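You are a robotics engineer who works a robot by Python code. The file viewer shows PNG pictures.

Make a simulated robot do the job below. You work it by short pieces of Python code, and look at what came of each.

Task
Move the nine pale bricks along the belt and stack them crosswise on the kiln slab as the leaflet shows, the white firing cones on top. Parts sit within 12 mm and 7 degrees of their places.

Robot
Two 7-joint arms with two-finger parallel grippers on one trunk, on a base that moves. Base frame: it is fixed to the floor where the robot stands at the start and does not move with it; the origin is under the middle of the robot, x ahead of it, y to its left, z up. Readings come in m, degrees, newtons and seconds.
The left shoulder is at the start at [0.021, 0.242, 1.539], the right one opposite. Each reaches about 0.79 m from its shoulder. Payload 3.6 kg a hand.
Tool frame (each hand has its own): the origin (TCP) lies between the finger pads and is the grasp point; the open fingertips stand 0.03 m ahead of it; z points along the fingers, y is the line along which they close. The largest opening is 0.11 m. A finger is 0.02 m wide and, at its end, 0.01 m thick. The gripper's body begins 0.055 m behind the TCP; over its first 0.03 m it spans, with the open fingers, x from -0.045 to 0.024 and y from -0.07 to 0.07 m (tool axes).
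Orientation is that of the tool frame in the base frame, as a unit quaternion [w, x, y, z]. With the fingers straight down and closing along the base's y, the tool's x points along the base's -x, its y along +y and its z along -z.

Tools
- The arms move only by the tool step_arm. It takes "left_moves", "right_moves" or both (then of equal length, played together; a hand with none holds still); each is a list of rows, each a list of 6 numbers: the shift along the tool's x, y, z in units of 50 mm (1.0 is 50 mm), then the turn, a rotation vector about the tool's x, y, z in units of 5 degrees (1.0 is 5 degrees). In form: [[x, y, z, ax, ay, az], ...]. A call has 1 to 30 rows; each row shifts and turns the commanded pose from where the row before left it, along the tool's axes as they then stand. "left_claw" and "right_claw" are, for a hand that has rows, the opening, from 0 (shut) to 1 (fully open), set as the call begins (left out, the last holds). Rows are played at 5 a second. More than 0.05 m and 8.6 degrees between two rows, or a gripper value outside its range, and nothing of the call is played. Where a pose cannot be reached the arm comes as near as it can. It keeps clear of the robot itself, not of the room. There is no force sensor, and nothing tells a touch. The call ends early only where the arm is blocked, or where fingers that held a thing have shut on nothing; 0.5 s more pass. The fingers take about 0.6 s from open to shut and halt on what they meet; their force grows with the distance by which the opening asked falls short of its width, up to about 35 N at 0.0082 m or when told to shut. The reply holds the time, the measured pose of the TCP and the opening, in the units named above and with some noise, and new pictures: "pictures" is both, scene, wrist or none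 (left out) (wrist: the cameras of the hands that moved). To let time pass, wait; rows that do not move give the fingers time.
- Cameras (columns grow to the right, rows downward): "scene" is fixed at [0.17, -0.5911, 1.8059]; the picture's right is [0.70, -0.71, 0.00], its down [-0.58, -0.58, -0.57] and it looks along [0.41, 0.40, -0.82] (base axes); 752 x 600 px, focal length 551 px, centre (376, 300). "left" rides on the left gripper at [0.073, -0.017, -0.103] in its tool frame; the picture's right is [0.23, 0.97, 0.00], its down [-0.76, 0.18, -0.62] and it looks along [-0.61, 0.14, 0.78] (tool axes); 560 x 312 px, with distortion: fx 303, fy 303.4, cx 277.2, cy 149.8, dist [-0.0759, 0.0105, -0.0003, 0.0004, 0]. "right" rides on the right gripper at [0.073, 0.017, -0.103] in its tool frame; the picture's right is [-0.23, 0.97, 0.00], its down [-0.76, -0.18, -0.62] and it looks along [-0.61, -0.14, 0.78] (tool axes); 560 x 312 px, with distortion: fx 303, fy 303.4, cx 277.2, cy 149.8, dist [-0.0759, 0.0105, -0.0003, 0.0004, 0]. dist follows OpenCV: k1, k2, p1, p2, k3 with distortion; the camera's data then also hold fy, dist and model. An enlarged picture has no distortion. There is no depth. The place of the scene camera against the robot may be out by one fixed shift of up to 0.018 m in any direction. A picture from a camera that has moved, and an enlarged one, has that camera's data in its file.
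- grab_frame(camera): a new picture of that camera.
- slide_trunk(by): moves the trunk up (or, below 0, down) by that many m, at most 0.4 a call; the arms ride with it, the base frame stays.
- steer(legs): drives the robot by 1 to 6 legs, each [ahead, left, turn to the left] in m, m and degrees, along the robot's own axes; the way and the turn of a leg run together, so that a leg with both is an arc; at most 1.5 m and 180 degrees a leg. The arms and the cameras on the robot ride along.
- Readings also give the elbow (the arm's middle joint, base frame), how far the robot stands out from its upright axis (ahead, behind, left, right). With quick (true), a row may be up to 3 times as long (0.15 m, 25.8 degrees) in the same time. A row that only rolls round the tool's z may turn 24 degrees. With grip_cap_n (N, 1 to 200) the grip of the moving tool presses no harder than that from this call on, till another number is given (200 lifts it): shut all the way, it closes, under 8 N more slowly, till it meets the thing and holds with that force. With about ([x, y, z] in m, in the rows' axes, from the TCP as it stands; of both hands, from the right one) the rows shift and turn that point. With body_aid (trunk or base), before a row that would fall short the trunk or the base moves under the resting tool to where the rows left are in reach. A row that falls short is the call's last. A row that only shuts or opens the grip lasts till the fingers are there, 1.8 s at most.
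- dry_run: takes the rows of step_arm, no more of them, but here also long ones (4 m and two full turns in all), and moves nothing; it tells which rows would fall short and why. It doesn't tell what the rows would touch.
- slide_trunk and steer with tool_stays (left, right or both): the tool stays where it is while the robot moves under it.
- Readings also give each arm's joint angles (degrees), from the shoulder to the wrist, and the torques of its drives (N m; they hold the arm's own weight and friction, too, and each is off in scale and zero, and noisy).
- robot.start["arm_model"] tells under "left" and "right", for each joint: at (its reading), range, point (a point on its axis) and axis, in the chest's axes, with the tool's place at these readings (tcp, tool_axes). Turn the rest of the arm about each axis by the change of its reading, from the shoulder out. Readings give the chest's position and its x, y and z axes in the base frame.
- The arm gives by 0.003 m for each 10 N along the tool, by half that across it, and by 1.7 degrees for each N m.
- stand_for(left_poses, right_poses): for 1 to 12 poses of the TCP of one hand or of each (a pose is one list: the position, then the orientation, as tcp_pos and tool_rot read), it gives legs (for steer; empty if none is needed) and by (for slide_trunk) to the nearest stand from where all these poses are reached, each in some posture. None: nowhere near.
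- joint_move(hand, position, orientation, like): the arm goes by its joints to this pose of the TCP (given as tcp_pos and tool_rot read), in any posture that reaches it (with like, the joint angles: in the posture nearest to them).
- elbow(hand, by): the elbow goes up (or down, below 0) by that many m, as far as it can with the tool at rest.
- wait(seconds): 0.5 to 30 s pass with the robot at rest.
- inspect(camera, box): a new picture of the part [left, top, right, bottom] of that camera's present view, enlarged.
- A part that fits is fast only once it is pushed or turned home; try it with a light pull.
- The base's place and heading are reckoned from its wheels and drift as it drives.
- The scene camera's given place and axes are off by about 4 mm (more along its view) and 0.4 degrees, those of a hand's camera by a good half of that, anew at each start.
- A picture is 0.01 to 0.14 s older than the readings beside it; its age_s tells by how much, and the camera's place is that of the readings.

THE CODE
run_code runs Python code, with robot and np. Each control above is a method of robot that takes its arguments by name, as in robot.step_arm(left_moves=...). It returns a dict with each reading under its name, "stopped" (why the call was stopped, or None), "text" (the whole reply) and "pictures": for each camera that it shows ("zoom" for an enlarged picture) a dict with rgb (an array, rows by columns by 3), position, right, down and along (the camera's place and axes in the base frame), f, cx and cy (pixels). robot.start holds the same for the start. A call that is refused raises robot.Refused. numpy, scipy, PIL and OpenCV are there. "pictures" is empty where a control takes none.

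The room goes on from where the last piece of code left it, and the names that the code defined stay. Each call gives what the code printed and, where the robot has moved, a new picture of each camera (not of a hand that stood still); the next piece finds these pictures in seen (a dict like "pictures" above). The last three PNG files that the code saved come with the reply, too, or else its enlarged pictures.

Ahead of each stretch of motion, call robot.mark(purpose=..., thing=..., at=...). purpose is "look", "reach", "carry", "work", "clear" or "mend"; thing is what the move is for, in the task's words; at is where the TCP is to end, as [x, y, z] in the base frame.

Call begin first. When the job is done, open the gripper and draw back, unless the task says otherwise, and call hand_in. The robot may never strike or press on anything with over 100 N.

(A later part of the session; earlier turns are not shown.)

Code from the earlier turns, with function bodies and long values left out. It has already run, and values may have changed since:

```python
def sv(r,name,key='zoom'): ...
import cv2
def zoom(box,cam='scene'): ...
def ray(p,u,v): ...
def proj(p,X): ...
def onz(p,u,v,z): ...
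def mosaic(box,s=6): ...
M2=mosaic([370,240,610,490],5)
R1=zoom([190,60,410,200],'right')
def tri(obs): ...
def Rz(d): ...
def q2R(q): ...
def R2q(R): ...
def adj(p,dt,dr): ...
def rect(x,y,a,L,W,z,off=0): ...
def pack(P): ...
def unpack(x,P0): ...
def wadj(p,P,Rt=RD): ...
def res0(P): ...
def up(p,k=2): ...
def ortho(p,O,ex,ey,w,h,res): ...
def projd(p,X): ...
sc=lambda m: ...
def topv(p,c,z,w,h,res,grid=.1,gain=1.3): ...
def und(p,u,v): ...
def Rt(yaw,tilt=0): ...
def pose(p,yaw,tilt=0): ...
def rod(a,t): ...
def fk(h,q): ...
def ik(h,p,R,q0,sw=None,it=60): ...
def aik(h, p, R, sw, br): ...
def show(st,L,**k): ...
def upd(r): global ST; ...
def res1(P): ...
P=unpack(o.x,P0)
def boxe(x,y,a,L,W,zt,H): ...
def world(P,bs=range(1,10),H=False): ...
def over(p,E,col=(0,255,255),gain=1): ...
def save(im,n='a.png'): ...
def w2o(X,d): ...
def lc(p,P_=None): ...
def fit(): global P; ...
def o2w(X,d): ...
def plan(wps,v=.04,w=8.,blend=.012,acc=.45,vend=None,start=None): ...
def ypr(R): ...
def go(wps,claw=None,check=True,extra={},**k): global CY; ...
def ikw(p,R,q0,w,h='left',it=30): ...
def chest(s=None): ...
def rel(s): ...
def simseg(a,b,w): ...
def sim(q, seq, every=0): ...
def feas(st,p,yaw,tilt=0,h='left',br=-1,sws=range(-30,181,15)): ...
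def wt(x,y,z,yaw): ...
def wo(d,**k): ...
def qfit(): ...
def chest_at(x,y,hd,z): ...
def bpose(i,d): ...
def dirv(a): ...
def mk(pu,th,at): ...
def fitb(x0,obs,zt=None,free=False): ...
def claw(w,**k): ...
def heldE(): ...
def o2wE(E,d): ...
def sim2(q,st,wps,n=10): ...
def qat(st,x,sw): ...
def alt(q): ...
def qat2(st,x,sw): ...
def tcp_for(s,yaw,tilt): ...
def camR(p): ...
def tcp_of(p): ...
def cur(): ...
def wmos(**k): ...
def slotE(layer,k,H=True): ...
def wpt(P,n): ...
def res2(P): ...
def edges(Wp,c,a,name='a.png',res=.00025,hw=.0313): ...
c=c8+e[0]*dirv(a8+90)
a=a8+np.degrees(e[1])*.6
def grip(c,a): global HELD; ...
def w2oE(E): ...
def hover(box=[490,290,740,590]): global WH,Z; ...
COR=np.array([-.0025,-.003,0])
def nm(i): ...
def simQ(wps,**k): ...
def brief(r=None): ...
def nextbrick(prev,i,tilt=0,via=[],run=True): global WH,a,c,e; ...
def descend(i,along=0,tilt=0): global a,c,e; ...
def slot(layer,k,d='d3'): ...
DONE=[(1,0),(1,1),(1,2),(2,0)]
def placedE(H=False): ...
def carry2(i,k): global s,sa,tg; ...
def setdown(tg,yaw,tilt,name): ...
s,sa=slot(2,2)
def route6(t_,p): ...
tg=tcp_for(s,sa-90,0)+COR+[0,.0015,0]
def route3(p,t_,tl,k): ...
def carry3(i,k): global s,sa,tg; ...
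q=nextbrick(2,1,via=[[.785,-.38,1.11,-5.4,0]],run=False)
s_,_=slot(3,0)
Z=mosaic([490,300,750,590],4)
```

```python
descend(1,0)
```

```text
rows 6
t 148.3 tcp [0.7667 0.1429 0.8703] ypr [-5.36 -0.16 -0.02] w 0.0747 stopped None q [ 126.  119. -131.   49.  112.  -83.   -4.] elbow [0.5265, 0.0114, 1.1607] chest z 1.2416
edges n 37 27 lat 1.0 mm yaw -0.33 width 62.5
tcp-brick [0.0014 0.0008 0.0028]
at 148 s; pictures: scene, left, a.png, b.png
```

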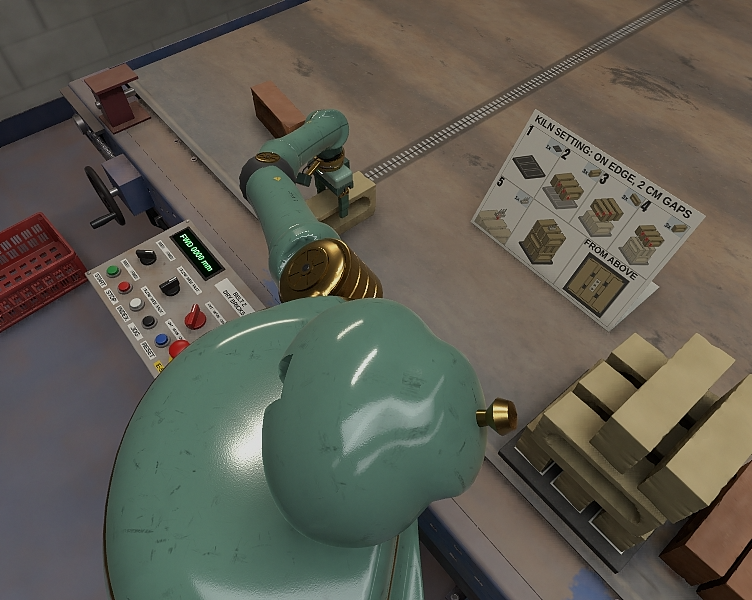

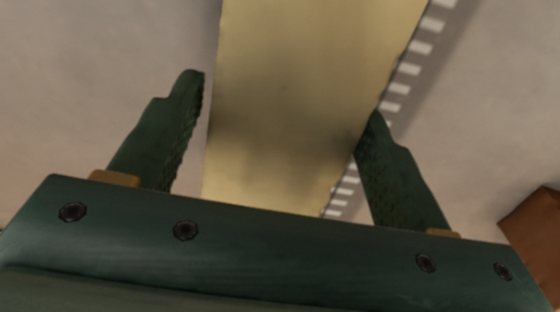

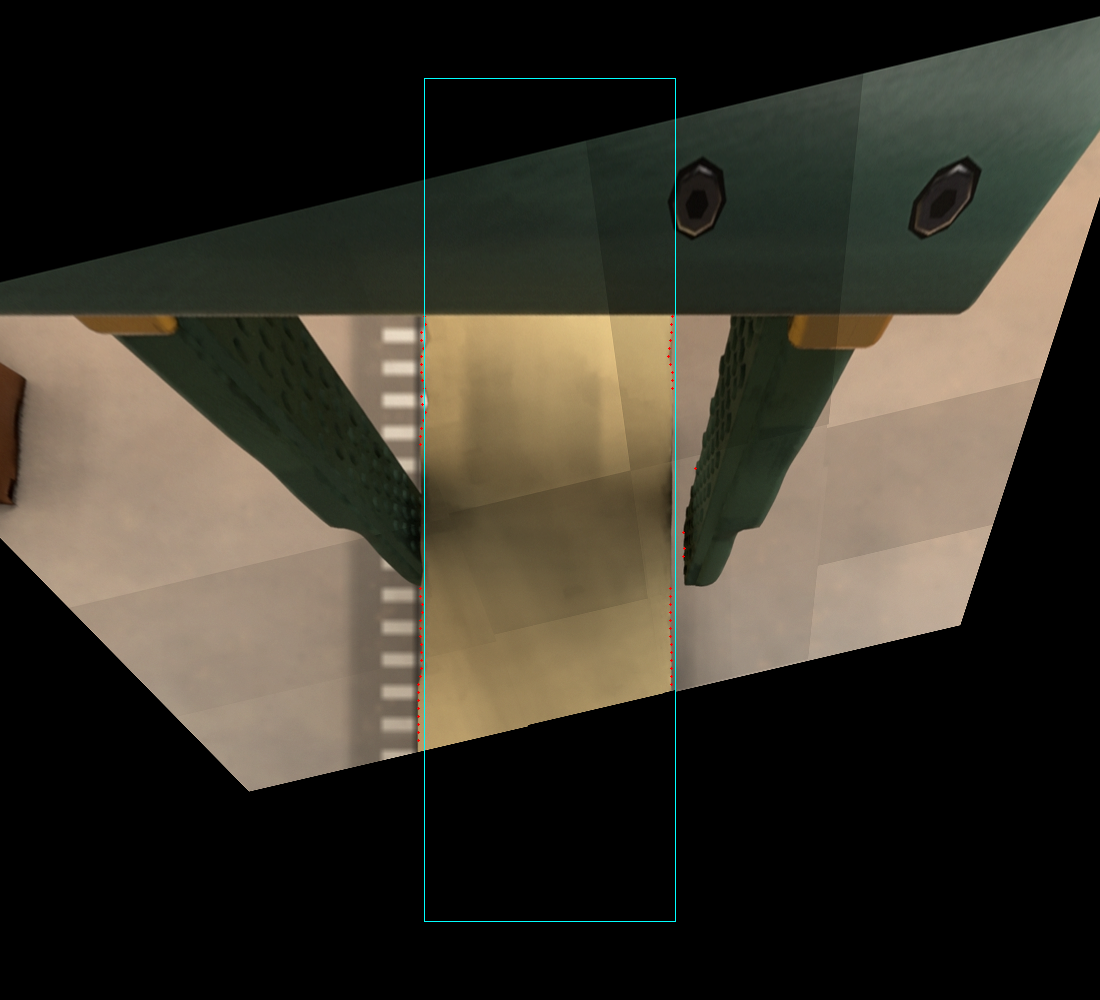

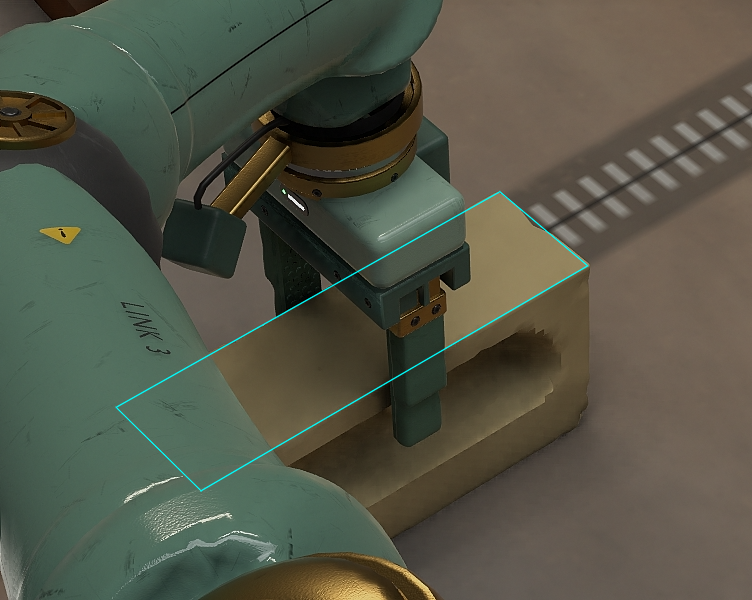

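```python
grip(c,a);carry3(1,0)
```

```text
t 149.2 tcp [0.7667 0.1434 0.8701] ypr [-5.37 -0.12 -0.01] w 0.0633 stopped None q [ 126.  119. -131.   49.  112.  -83.   -4.] elbow [0.5264, 0.0117, 1.1604] chest z 1.2416
held [0.0015 0.     0.0027]
20 rows; end [  97.   46.  -77.  101.  142. -131.  140.] margin 19 elbow z 1.165 D 0.565 dq 11
rows 21
t 154.6 tcp [ 0.7222 -0.5569  1.1368] ypr [-5.04 -0.23 -0.16] w 0.0633 stopped None q [ 101.   46.  -80.  101.  142. -128.  138.] elbow [0.7303, -0.2742, 1.2625] chest z 1.241
off [0.0013 0.0064 0.0473]
at 155 s; pictures: scene, left, a.png, b.png
```

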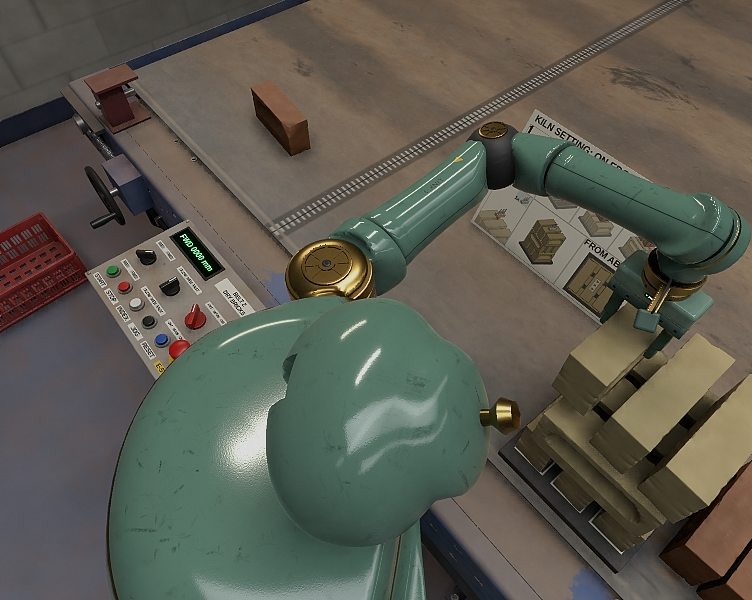

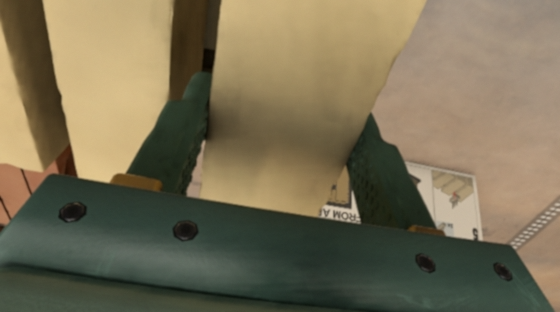

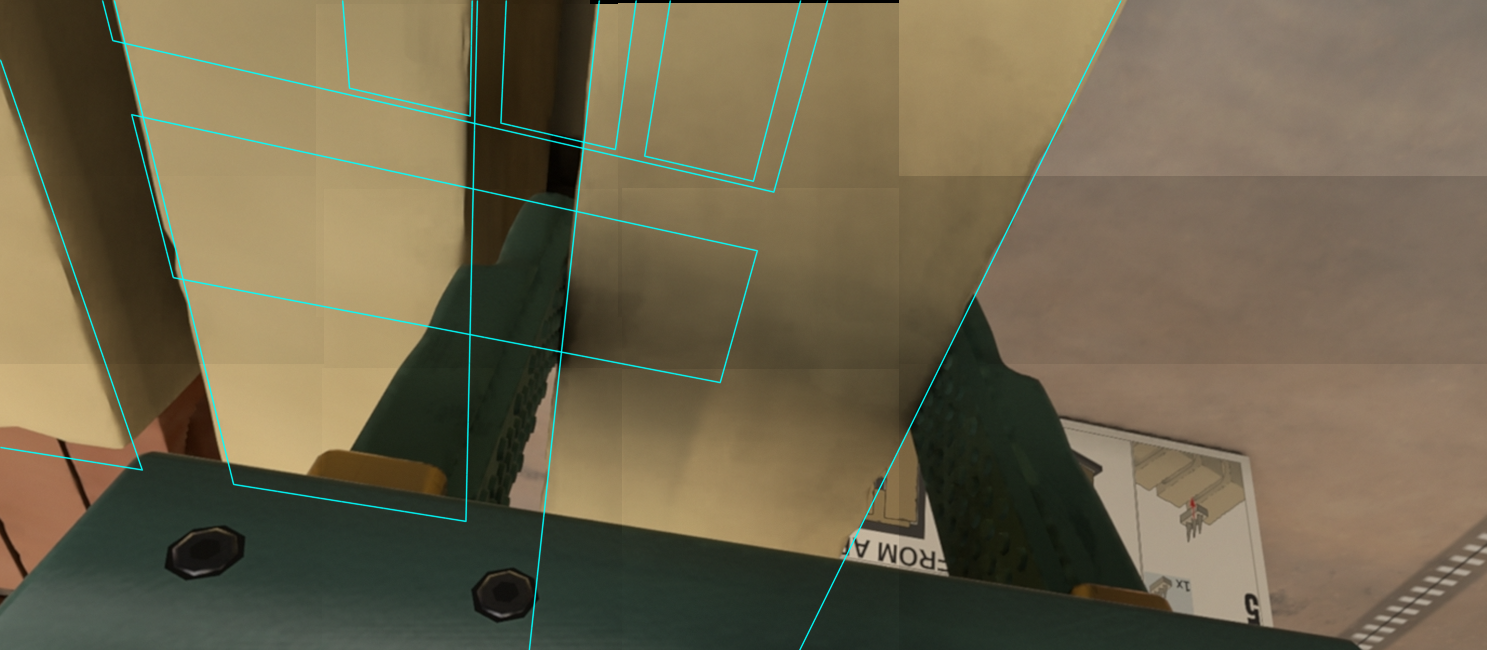

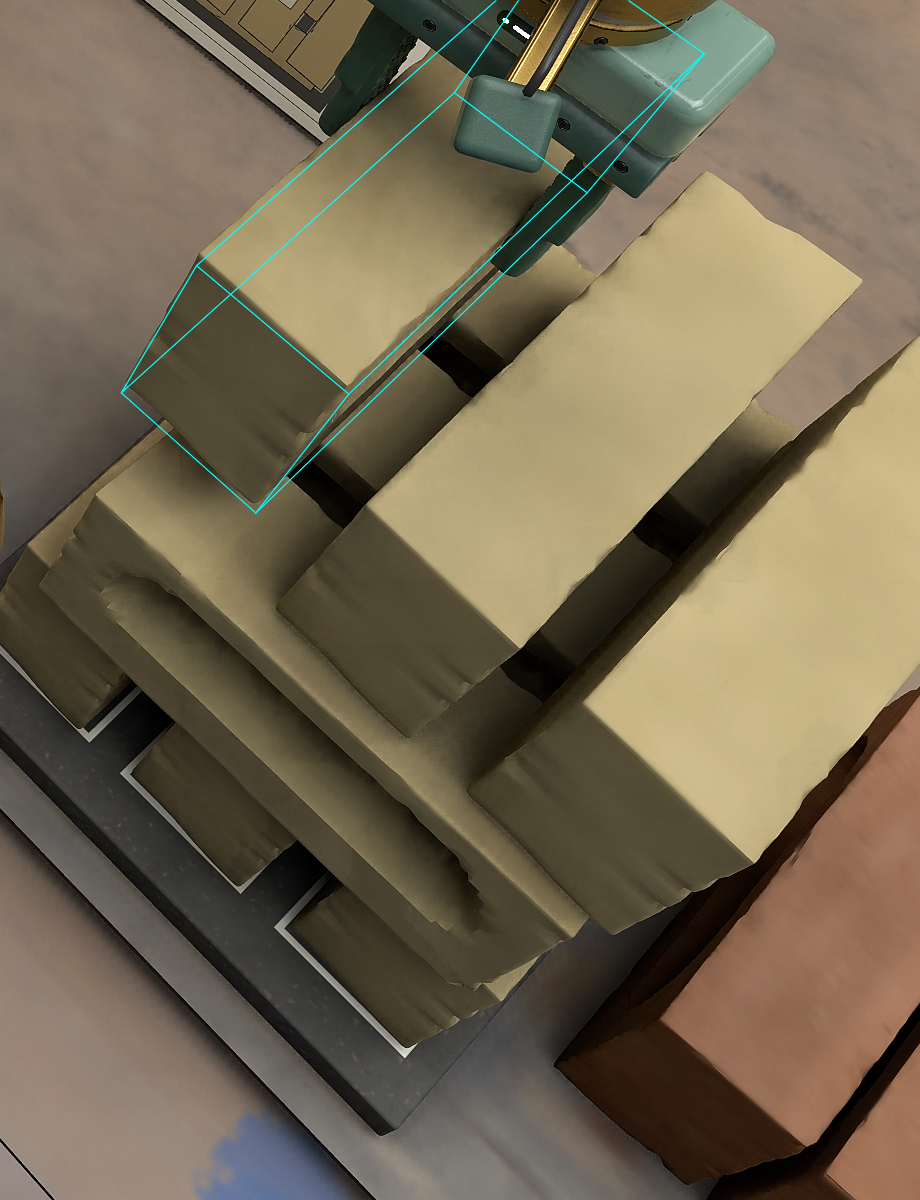

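```python
setdown(tg+[-.0015,.001,.0005],sa,0,nm(1));DONE.append((3,0))
Z=mosaic([520,280,700,460],6);save(over(sc(Z),slotE(3,0),gain=1.4),'b.png')
cn=w2o([P['cone'][0],P['cone'][1],P['cone'][5]],P['d3'])+COR;an=P['cone'][2]+P['d3'][2]-180;print(cn,an,P['tip'],P['bolt'])
p,R=cur()
def route_c(p): return [[*(p+[0,0,.067]),sa,0],[.71,-.45,1.15,-25,0],[.64,-.385,.97,-70,0],[*(cn+[.01,.005,.125]),an,0],[*(cn+[0,0,.10]),an,0]]
q,_,_=simQ(route_c(p),v=.045,w=8.5);rows,Q=plan(route_c(p)+[[*(cn+[0,0,.02]),an,0]],v=.045,w=8.5);print(robot.dry_run(left_moves=rows)['text'])
st_,_=slot(3,1)
print(sim2(q,chest(),[[*(cn+[0,0,.1]),an,0],[*(cn+[0,0,.02]),an,0],[*(cn+[.01,0,.07]),an,0],[.66,-.385,.97,-65,0],[.715,-.44,1.165,-25,0],[st_[0],st_[1],1.16,sa,0],[st_[0],st_[1],1.12,sa,0]]))
```

```text
rows 7
t 156.3 tcp [ 0.7201 -0.5622  1.0894] ypr [-5.08 -0.01  0.19] w 0.0633 stopped None q [  91.   46.  -77.  102.  133. -126.  137.] elbow [0.7274, -0.2786, 1.2274] chest z 1.2433
rest off [ 0.0013  0.0001 -0.0006] [17.1, 0.55, 11.24, 0.15, 0.5, 0.48, -0.19]
[ 0.4942 -0.4035  0.7693] -104.46359576596937 [ 0.4893 -0.3758  0.8204] [ 0.5891 -0.1828  0.7552]
16 rows; end [  38.   55.  -82.  145.   75. -112.   60.] margin -4 elbow z 1.072 D 0.428 dq 11
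left hand would fall short: row 12, 13, 14 (row 12: joint 4 at its end (1 is at the shoulder); short by 0.011 m and 2.0 degrees; another posture of the arm reaches the last pose; with body_aid the robot looks for a place from which the rows are in reach)
(array([  93.0207,   29.5662,  -72.8861,   85.0445,  135.2943, -133.4607,  140.544 ]), 'm2 j2 78 ez1.05 dq11 D0.489')
at 156 s; pictures: scene, left, b.png
```

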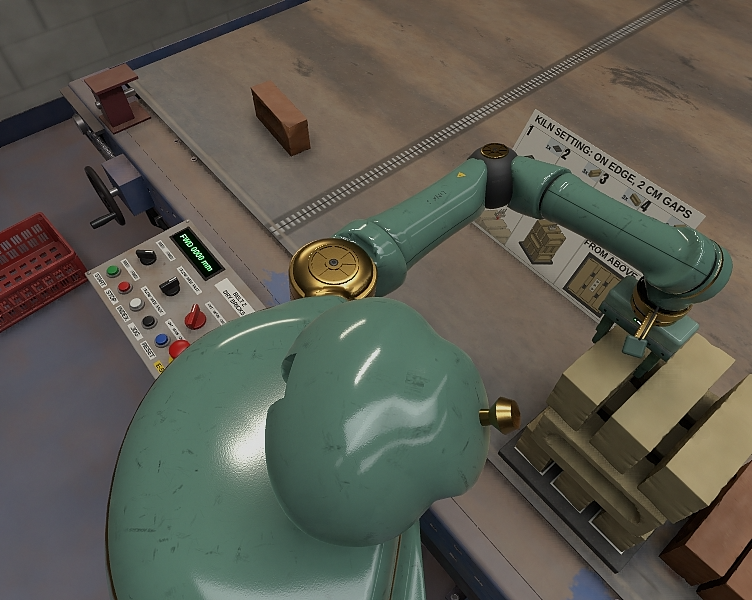

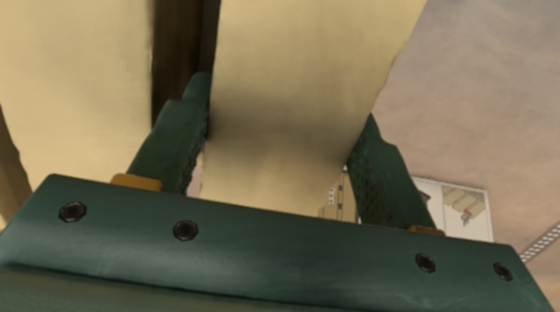

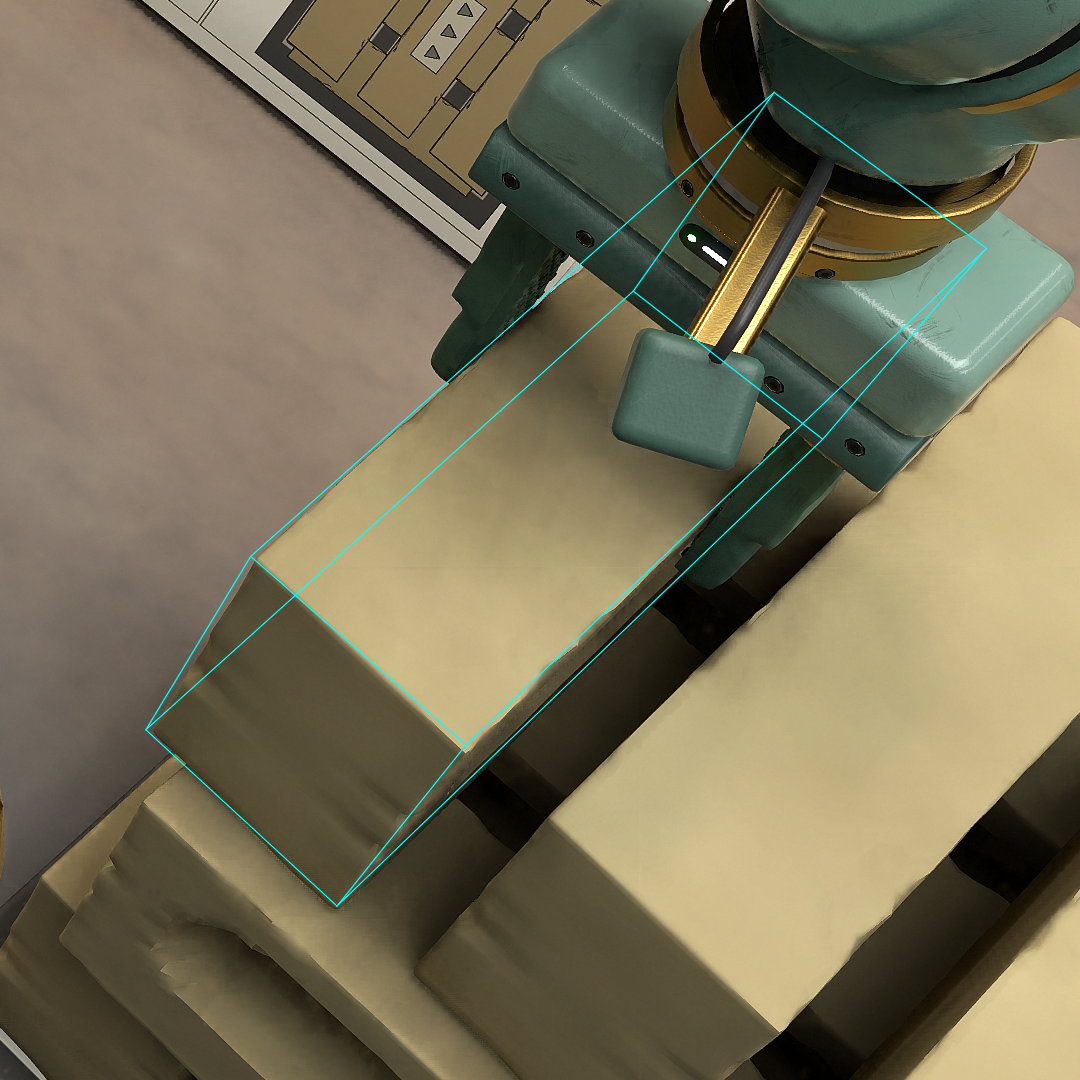

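```python
p,R=cur();mk('clear',nm(1),p+[0,0,.088])
claw(.075);p,R=cur()
go([[*(p+[0,0,.042]),sa,0]],v=.025)
r=upd(robot.slide_trunk(by=.05));brief(r)
w=[[.70,-.44,1.15,-28,0],[.64,-.385,.98,-70,0],[*(cn+[.03,.008,.12]),an+4,0],[*(cn+[0,0,.095]),an,0]]
q,_,_=simQ(w,v=.045,w=8.5);rows,Q=plan(w+[[*(cn+[0,0,.02]),an,0]],v=.045,w=8.5);print(robot.dry_run(left_moves=rows)['text']);print(Q)
print(sim2(q,chest(),[[*(cn+[0,0,.1]),an,0],[*(cn+[0,0,.02]),an,0],[*(cn+[.01,0,.07]),an,0],[.66,-.385,.97,-65,0],[.715,-.44,1.165,-25,0],[st_[0],st_[1],1.16,sa,0],[st_[0],st_[1],1.12,sa,0]]))
Z=mosaic([490,280,750,590],4);save(over(sc(Z),placedE(),gain=1.3),'b.png')
```

```text
t 157.8 tcp [ 0.7195 -0.5635  1.0861] ypr [-5.44  0.27 -0.14] w 0.0747 stopped None q [  90.   46.  -76.  102.  132. -125.  136.] elbow [0.727, -0.278, 1.2229] chest z 1.2425
rows 4
t 159.0 tcp [ 0.7198 -0.5612  1.128 ] ypr [-5.05 -0.07  0.21] w 0.0747 stopped None q [  98.   45.  -79.  100.  140. -128.  139.] elbow [0.7297, -0.2817, 1.2569] chest z 1.2425
t 160.2 tcp [ 0.72   -0.563   1.1773] ypr [-5.14  0.04  0.13] w 0.0747 stopped None q [ 113.   44. -102.   98.  138. -109.  124.] elbow [0.7111, -0.2741, 1.3629] chest z 1.2894
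15 rows; end [  61.   50. -116.  135.   62.  -88.   61.] margin 6 elbow z 1.158 D 0.431 dq 9
every row is in reach
[[   0.7181   -0.5514    1.1747   -7.4394    0.    ]
 [   0.7131   -0.5206    1.1679  -13.1265    0.    ]
 [   0.7061   -0.4778    1.1584  -21.0252    0.    ]
 [   0.6981   -0.4401    1.144   -29.2107    0.    ]
 [   0.6863   -0.4274    1.1112  -37.596     0.    ]
 [   0.6743   -0.4165    1.0772  -45.9813    0.    ]
 [   0.6623   -0.4055    1.0433  -54.3667    0.    ]
 [   0.6504   -0.3945    1.0093  -62.752     0.    ]
 [   0.6346   -0.3861    0.9771  -71.1373    0.    ]
 [   0.6038   -0.3883    0.9516  -79.5226    0.    ]
 [   0.5719   -0.3912    0.9267  -87.908     0.    ]
 [   0.54     -0.3941    0.9017  -96.2933    0.    ]
 [   0.5064   -0.4003    0.874  -102.8243    0.    ]
 [   0.4942   -0.4035    0.8332 -104.4628    0.    ]
 [   0.4942   -0.4035    0.8013 -104.4636    0.    ]
 [   0.4942   -0.4035    0.7893 -104.4636    0.    ]]
(array([ 103.0395,   29.5124,  -99.9213,   82.7491,  130.7823, -103.3812,  121.2509]), 'm11 j2 75 ez1.12 dq8 D0.492')
at 160 s; pictures: scene, right, left, b.png
```

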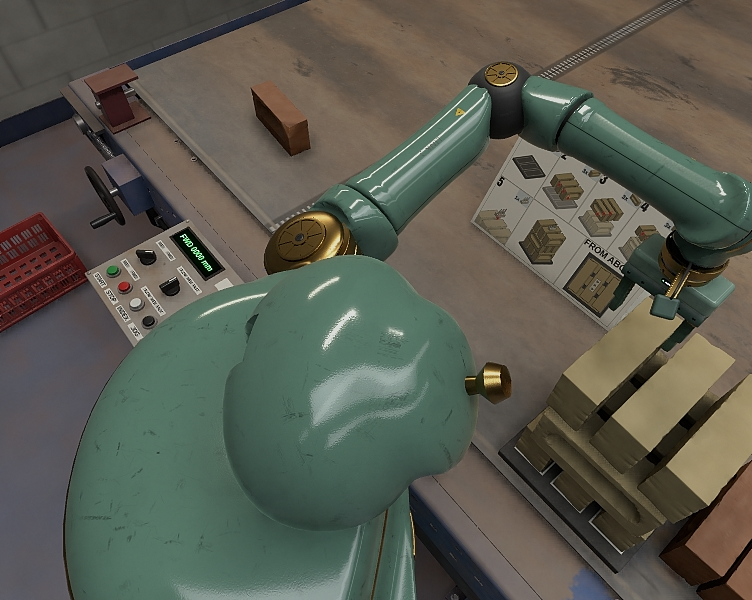

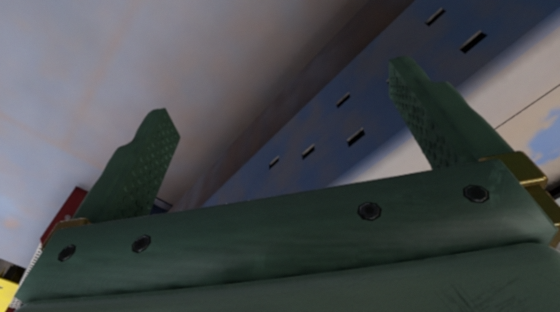

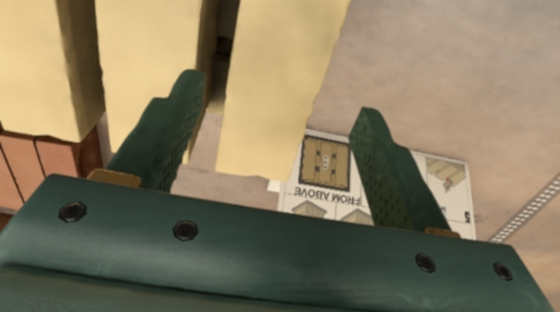

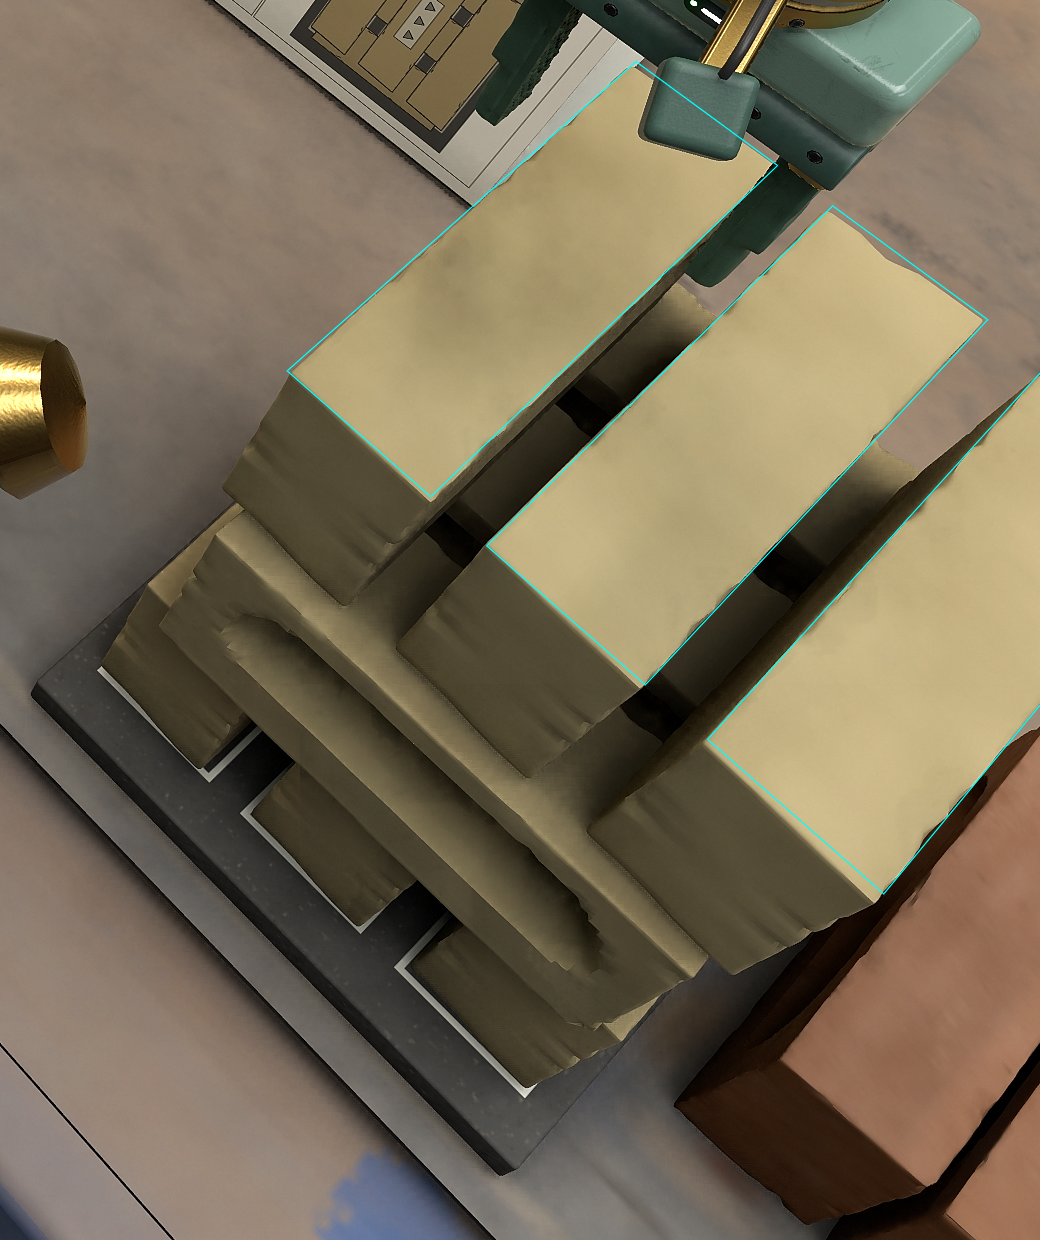

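```python
WT=wmos()
mk('reach','the white firing cones',cn+[0,0,.02])
go(w,claw=.06,v=.045,w=8.5)
WK=wmos();save(over(lc(WK),boxe(cn[0],cn[1],an,P['cone'][3],P['cone'][4],cn[2],.014)))
K1=zoom([190,0,390,112],'left');K1['tcp'],K1['R']=tcp_of(K1);K1=up(K1);save(K1['rgb'],'b.png')
```

```text
rows 15
t 163.7 tcp [ 0.4937 -0.401   0.8643] ypr [-104.43   -0.01   -0.08] w 0.0597 stopped None q [  61.   50. -115.  134.   62.  -87.   61.] elbow [0.6882, -0.2148, 1.1605] chest z 1.2908
at 164 s; pictures: scene, left, a.png, b.png
```

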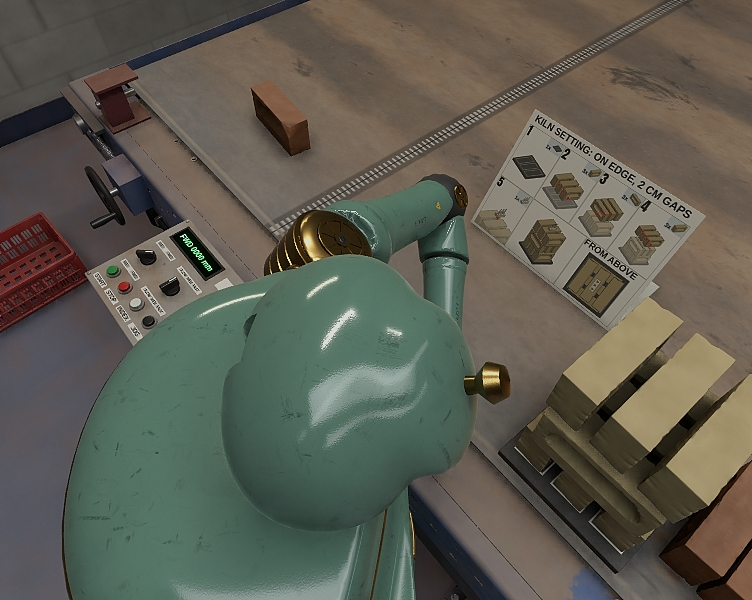

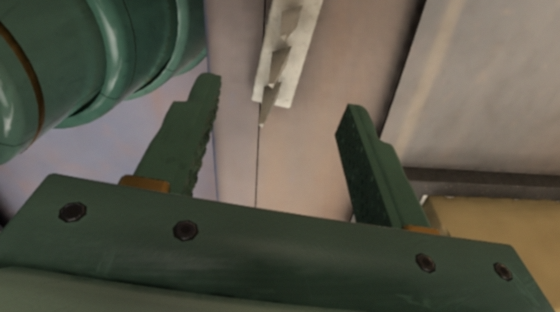

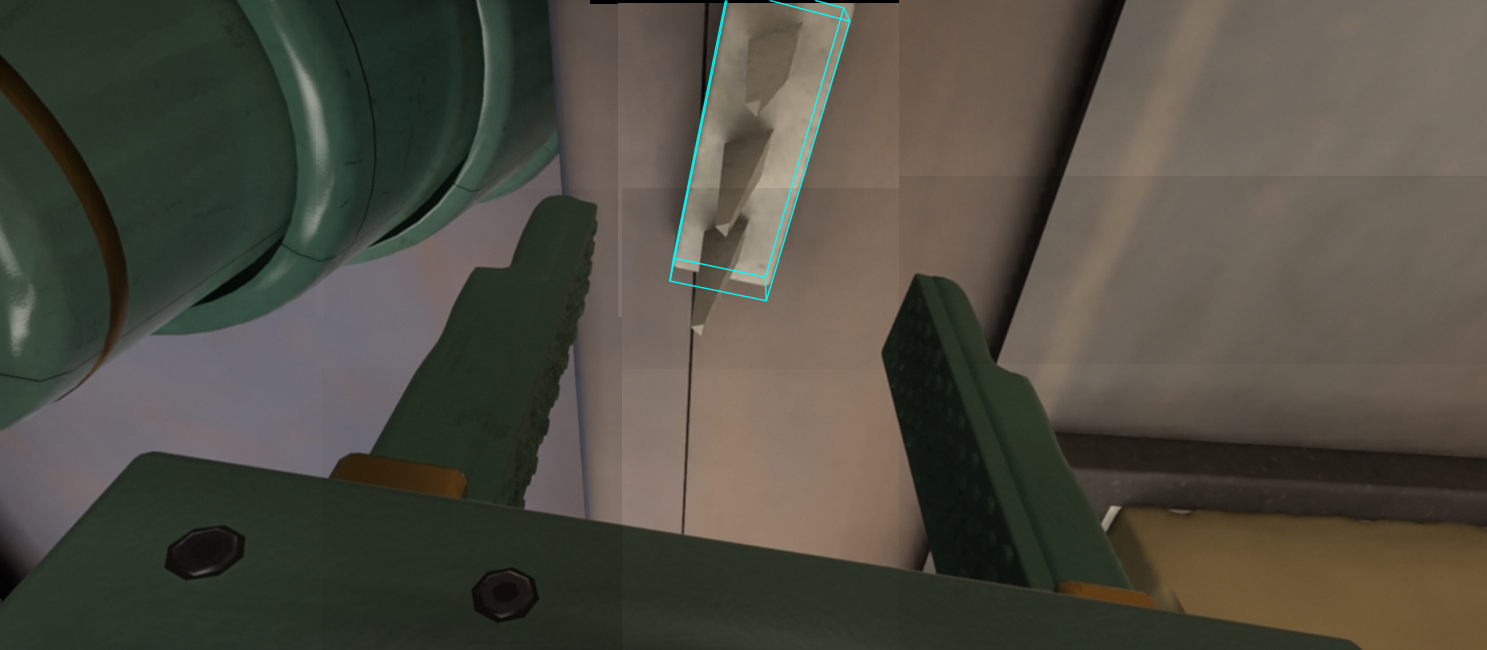

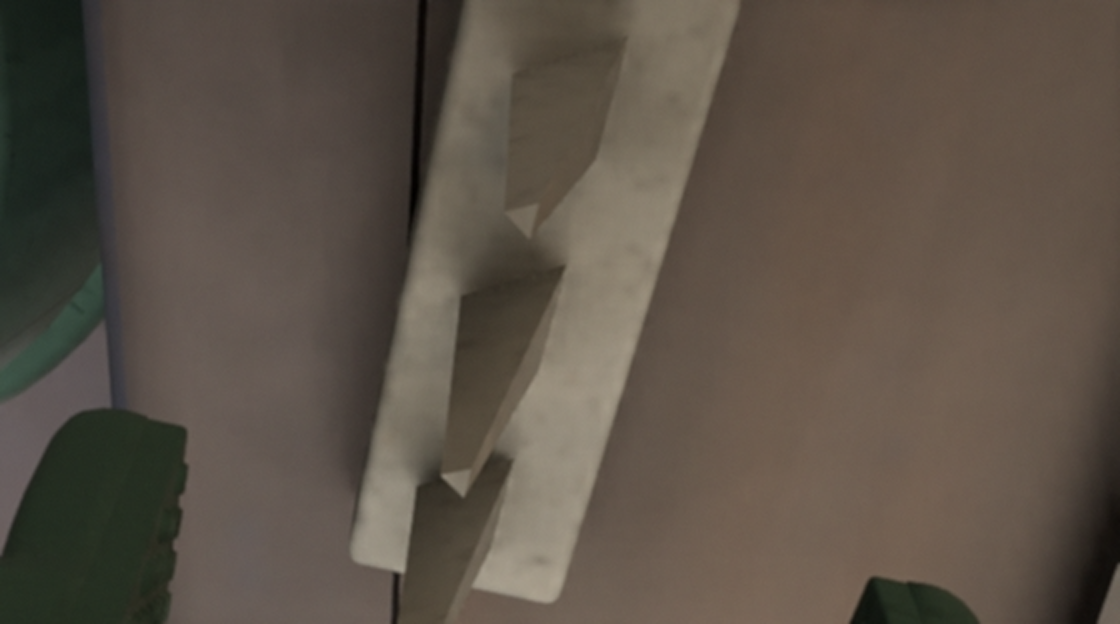

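```python
X=np.array([onz(lc(WK),672,266,.767),onz(lc(WK),767,287,.767)]);print(X,np.linalg.norm(X[0]-X[1]))
print('tips',[onz(lc(WK),u,v,.818) for u,v in((754,106),(724,230),(698,329))])
cn2=X.mean(0)-.0397*dirv(an);print(cn2)
go([[cn2[0],cn2[1],.817,an,0]],v=.022)
WK2=wmos();save(over(lc(WK2),boxe(cn2[0],cn2[1],an,P['cone'][3],P['cone'][4],cn2[2],0)))
save(np.hstack([cv2.resize(W_['rgb'][0:480,630:930],None,fx=2.5,fy=2.5,interpolation=cv2.INTER_CUBIC) for W_ in(WK,WK2)]),'b.png')
```

```text
[[ 0.4708 -0.4345  0.767 ]
 [ 0.4987 -0.4421  0.767 ]] 0.02891520606226562
tips [array([ 0.4951, -0.3724,  0.818 ]), array([ 0.4885, -0.398 ,  0.818 ]), array([ 0.4816, -0.4228,  0.818 ])]
[ 0.4947 -0.3998  0.767 ]
rows 5
t 165.0 tcp [ 0.4943 -0.4014  0.8178] ypr [-104.39    0.01   -0.03] w 0.0597 stopped None q [  57.   47. -117.  126.   56.  -80.   57.] elbow [0.6785, -0.2195, 1.1379] chest z 1.2906
at 165 s; pictures: scene, left, a.png, b.png
```

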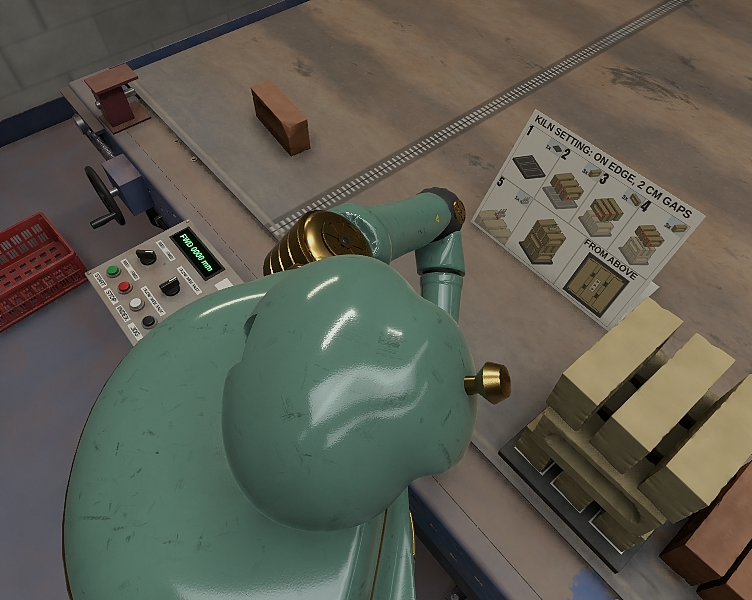

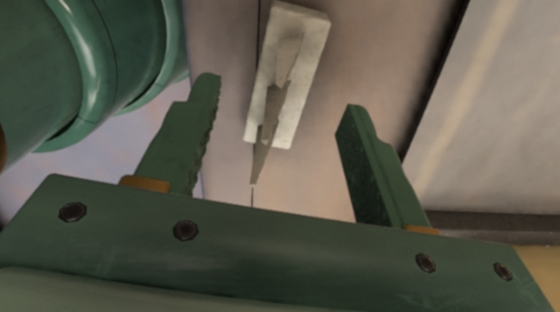

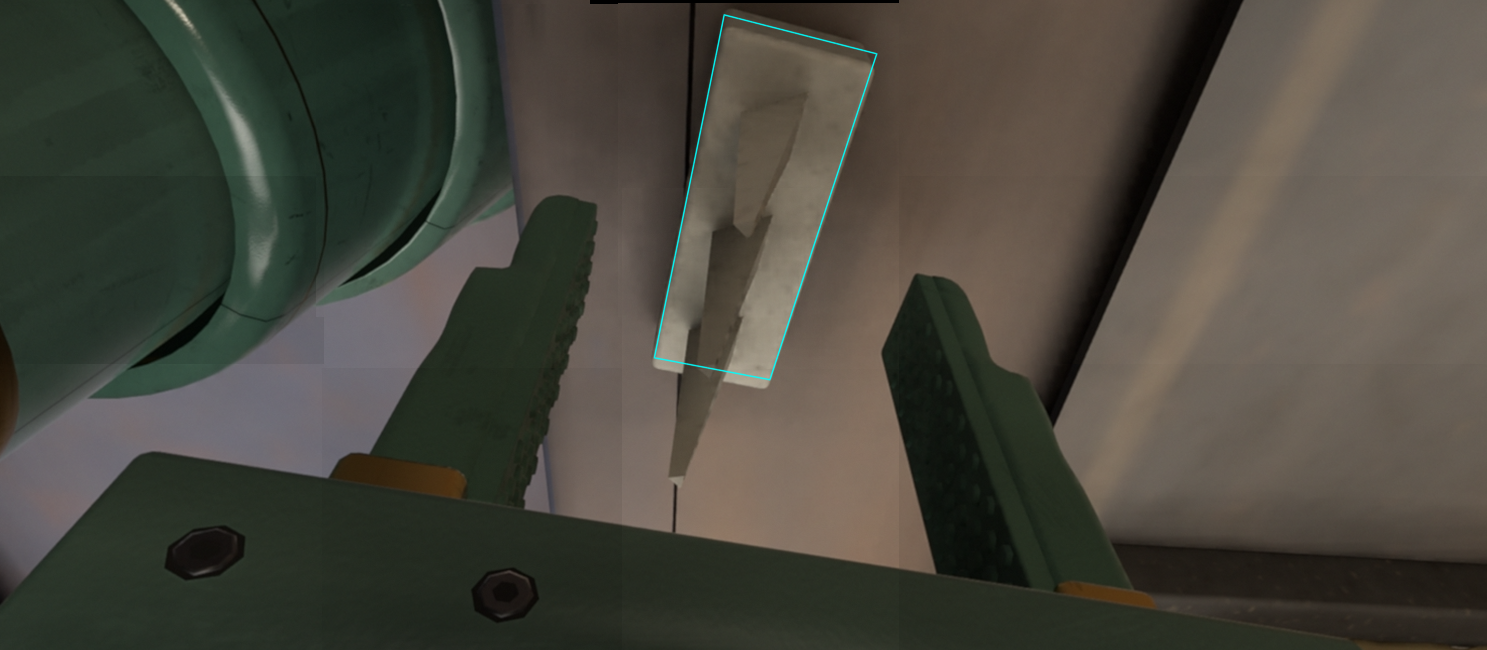

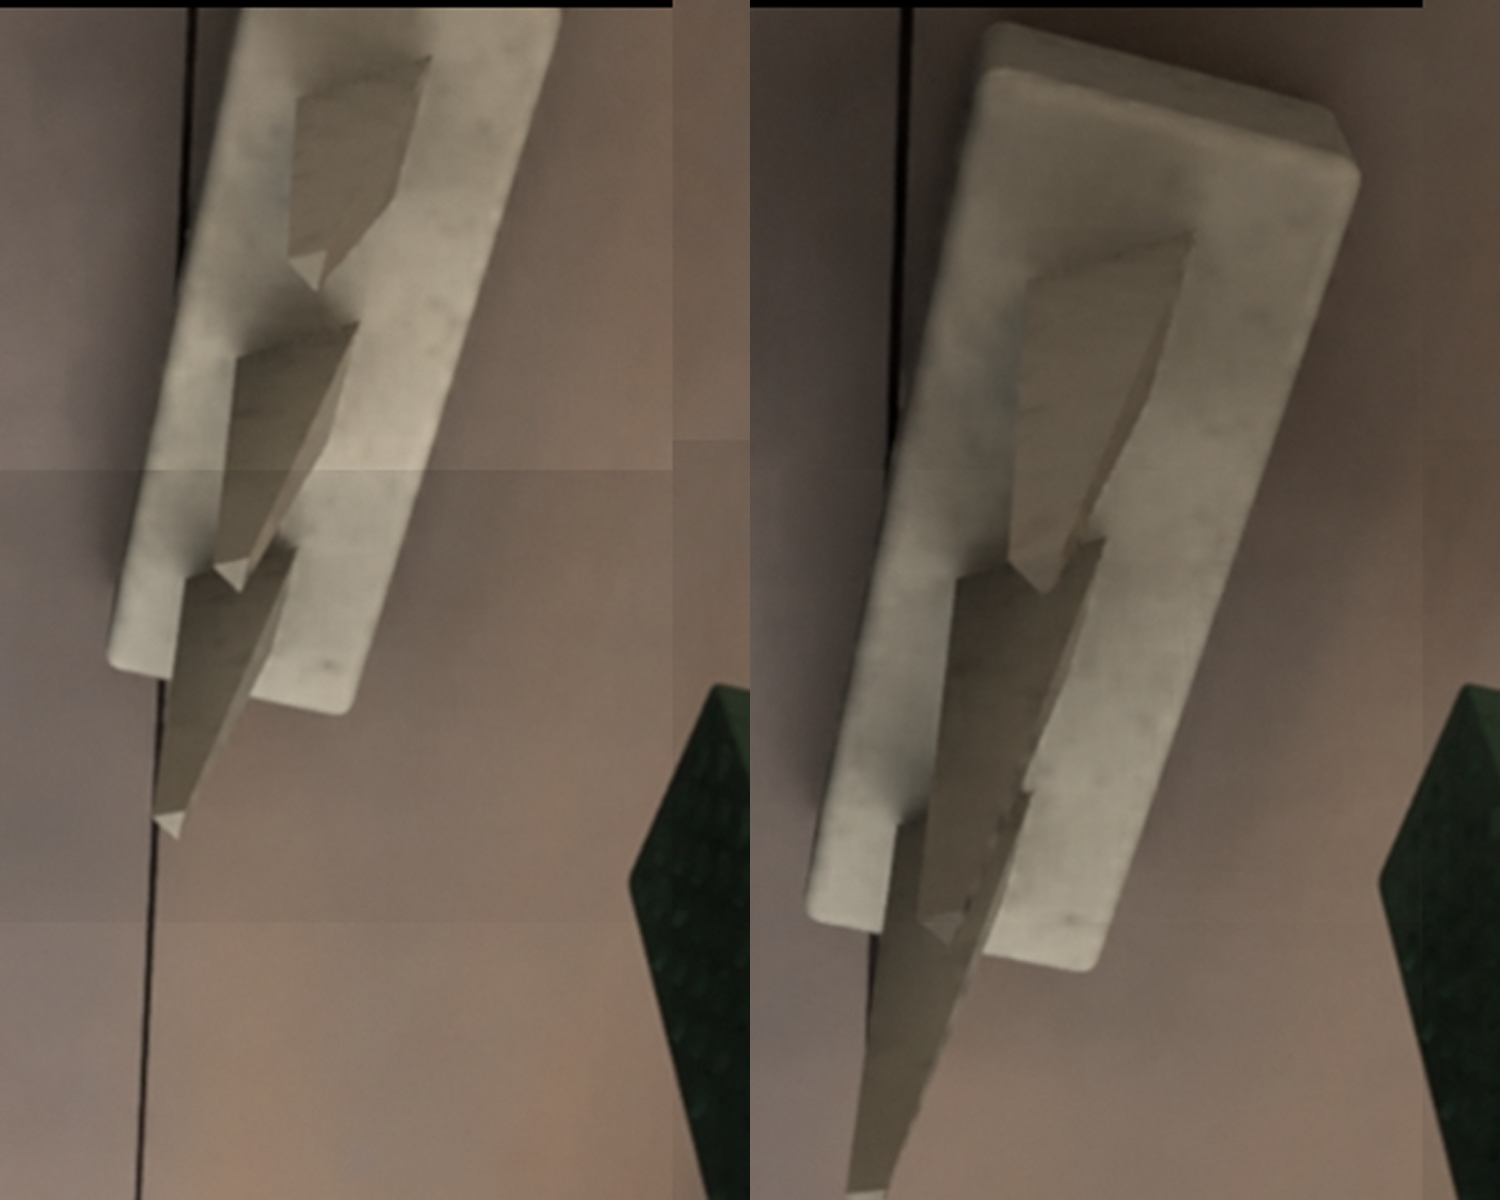

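```python
f1=lambda u,v:(630+u/2.5,v/2.5);f2=lambda u,v:(630+(u-750)/2.5,v/2.5)
for z in(.76,.765,.77,.775):
    A=[onz(lc(WK),*f1(*t),z) for t in((431,56),(350,717),(358,321),(107,666))];B_=[onz(lc(WK2),*f2(*t),z) for t in((1195,233),(1095,975),(1105,538),(805,920))]
    C=np.array([onz(lc(WK2),*f2(*t),z) for t in((982,62),(1364,163),(1095,975),(805,920))])
    print(z,np.linalg.norm(A[0]-A[1]),np.linalg.norm(B_[0]-B_[1]),'shift',(np.mean(B_,0)-np.mean(A,0))[:2],'LW',np.linalg.norm(C[1]-C[2]),np.linalg.norm(C[0]-C[1]),C.mean(0))
for top,bot in(((1364,163),(1330,106)),((982,62),(992,18))):
    X=onz(lc(WK2),*f2(*top),.769);print([(h,np.round(proj(lc(WK2),X-[0,0,h])-f2(*bot),1)) for h in(.01,.012,.015,.018)])
X=onz(sc(M2),299,1174,.769);print([(h,proj(sc(M2),X-[0,0,h])) for h in(.01,.015)])
X=onz(R1,194,65,.769);print([(h,proj(R1,X-[0,0,h])) for h in(.01,.015)])
save(cv2.resize(R1['rgb'][30:130,60:220],None,fx=6,fy=6,interpolation=cv2.INTER_CUBIC))
```

```text
0.76 0.07569547387789424 0.07682011177074687 shift [-0.0012 -0.0039] LW 0.08420878899847797 0.031005209199557612 [ 0.4942 -0.4059  0.76  ]
0.765 0.07383997322448199 0.07438097843532589 shift [-0.0012 -0.0032] LW 0.08153505604434502 0.030020755550804436 [ 0.4943 -0.4034  0.765 ]
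0.77 0.07198447257106971 0.071941845099905 shift [-0.0011 -0.0024] LW 0.07886132309021221 0.029036301902051153 [ 0.4943 -0.4008  0.77  ]
0.775 0.0701289719176574 0.06950271176448397 shift [-0.0011 -0.0017] LW 0.0761875901360793 0.02805184825329796 [ 0.4943 -0.3983  0.775 ]
[(0.01, array([6.7, 8.3])), (0.012, array([5.4, 5.6])), (0.015, array([3.5, 1.7])), (0.018, array([ 1.6, -2.2]))]
[(0.01, array([-2.9,  4.9])), (0.012, array([-2.7,  2.5])), (0.015, array([-2.3, -0.9])), (0.018, array([-2. , -4.3]))]
[(0.01, array([ 296.7413, 1182.1137])), (0.015, array([ 295.6331, 1186.2471]))]
[(0.01, array([194.5717,  58.3197])), (0.015, array([194.8605,  55.0792]))]
at 165 s; pictures: a.png
```

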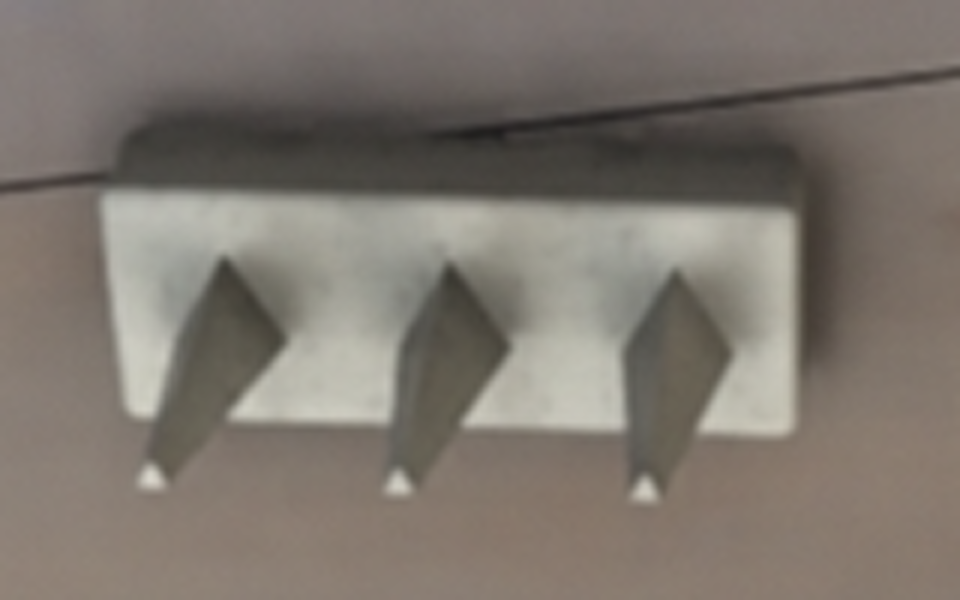

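```python
ck=np.array([.4943,-.4015,.7685])
mk('reach','the white firing cones',[ck[0],ck[1],.7875])
go([[ck[0],ck[1],.7875,an-.2,0]],v=.018,vend=.35)
WK3=wmos();save(over(lc(WK3),boxe(ck[0],ck[1],an,.08,.03,ck[2],0)))
```

```text
rows 4
t 166.1 tcp [ 0.4959 -0.4012  0.7865] ypr [-104.85   -0.06    0.02] w 0.0597 stopped None q [  54.   45. -117.  119.   52.  -76.   55.] elbow [0.673, -0.2242, 1.1267] chest z 1.2906
at 166 s; pictures: scene, left, a.png
```

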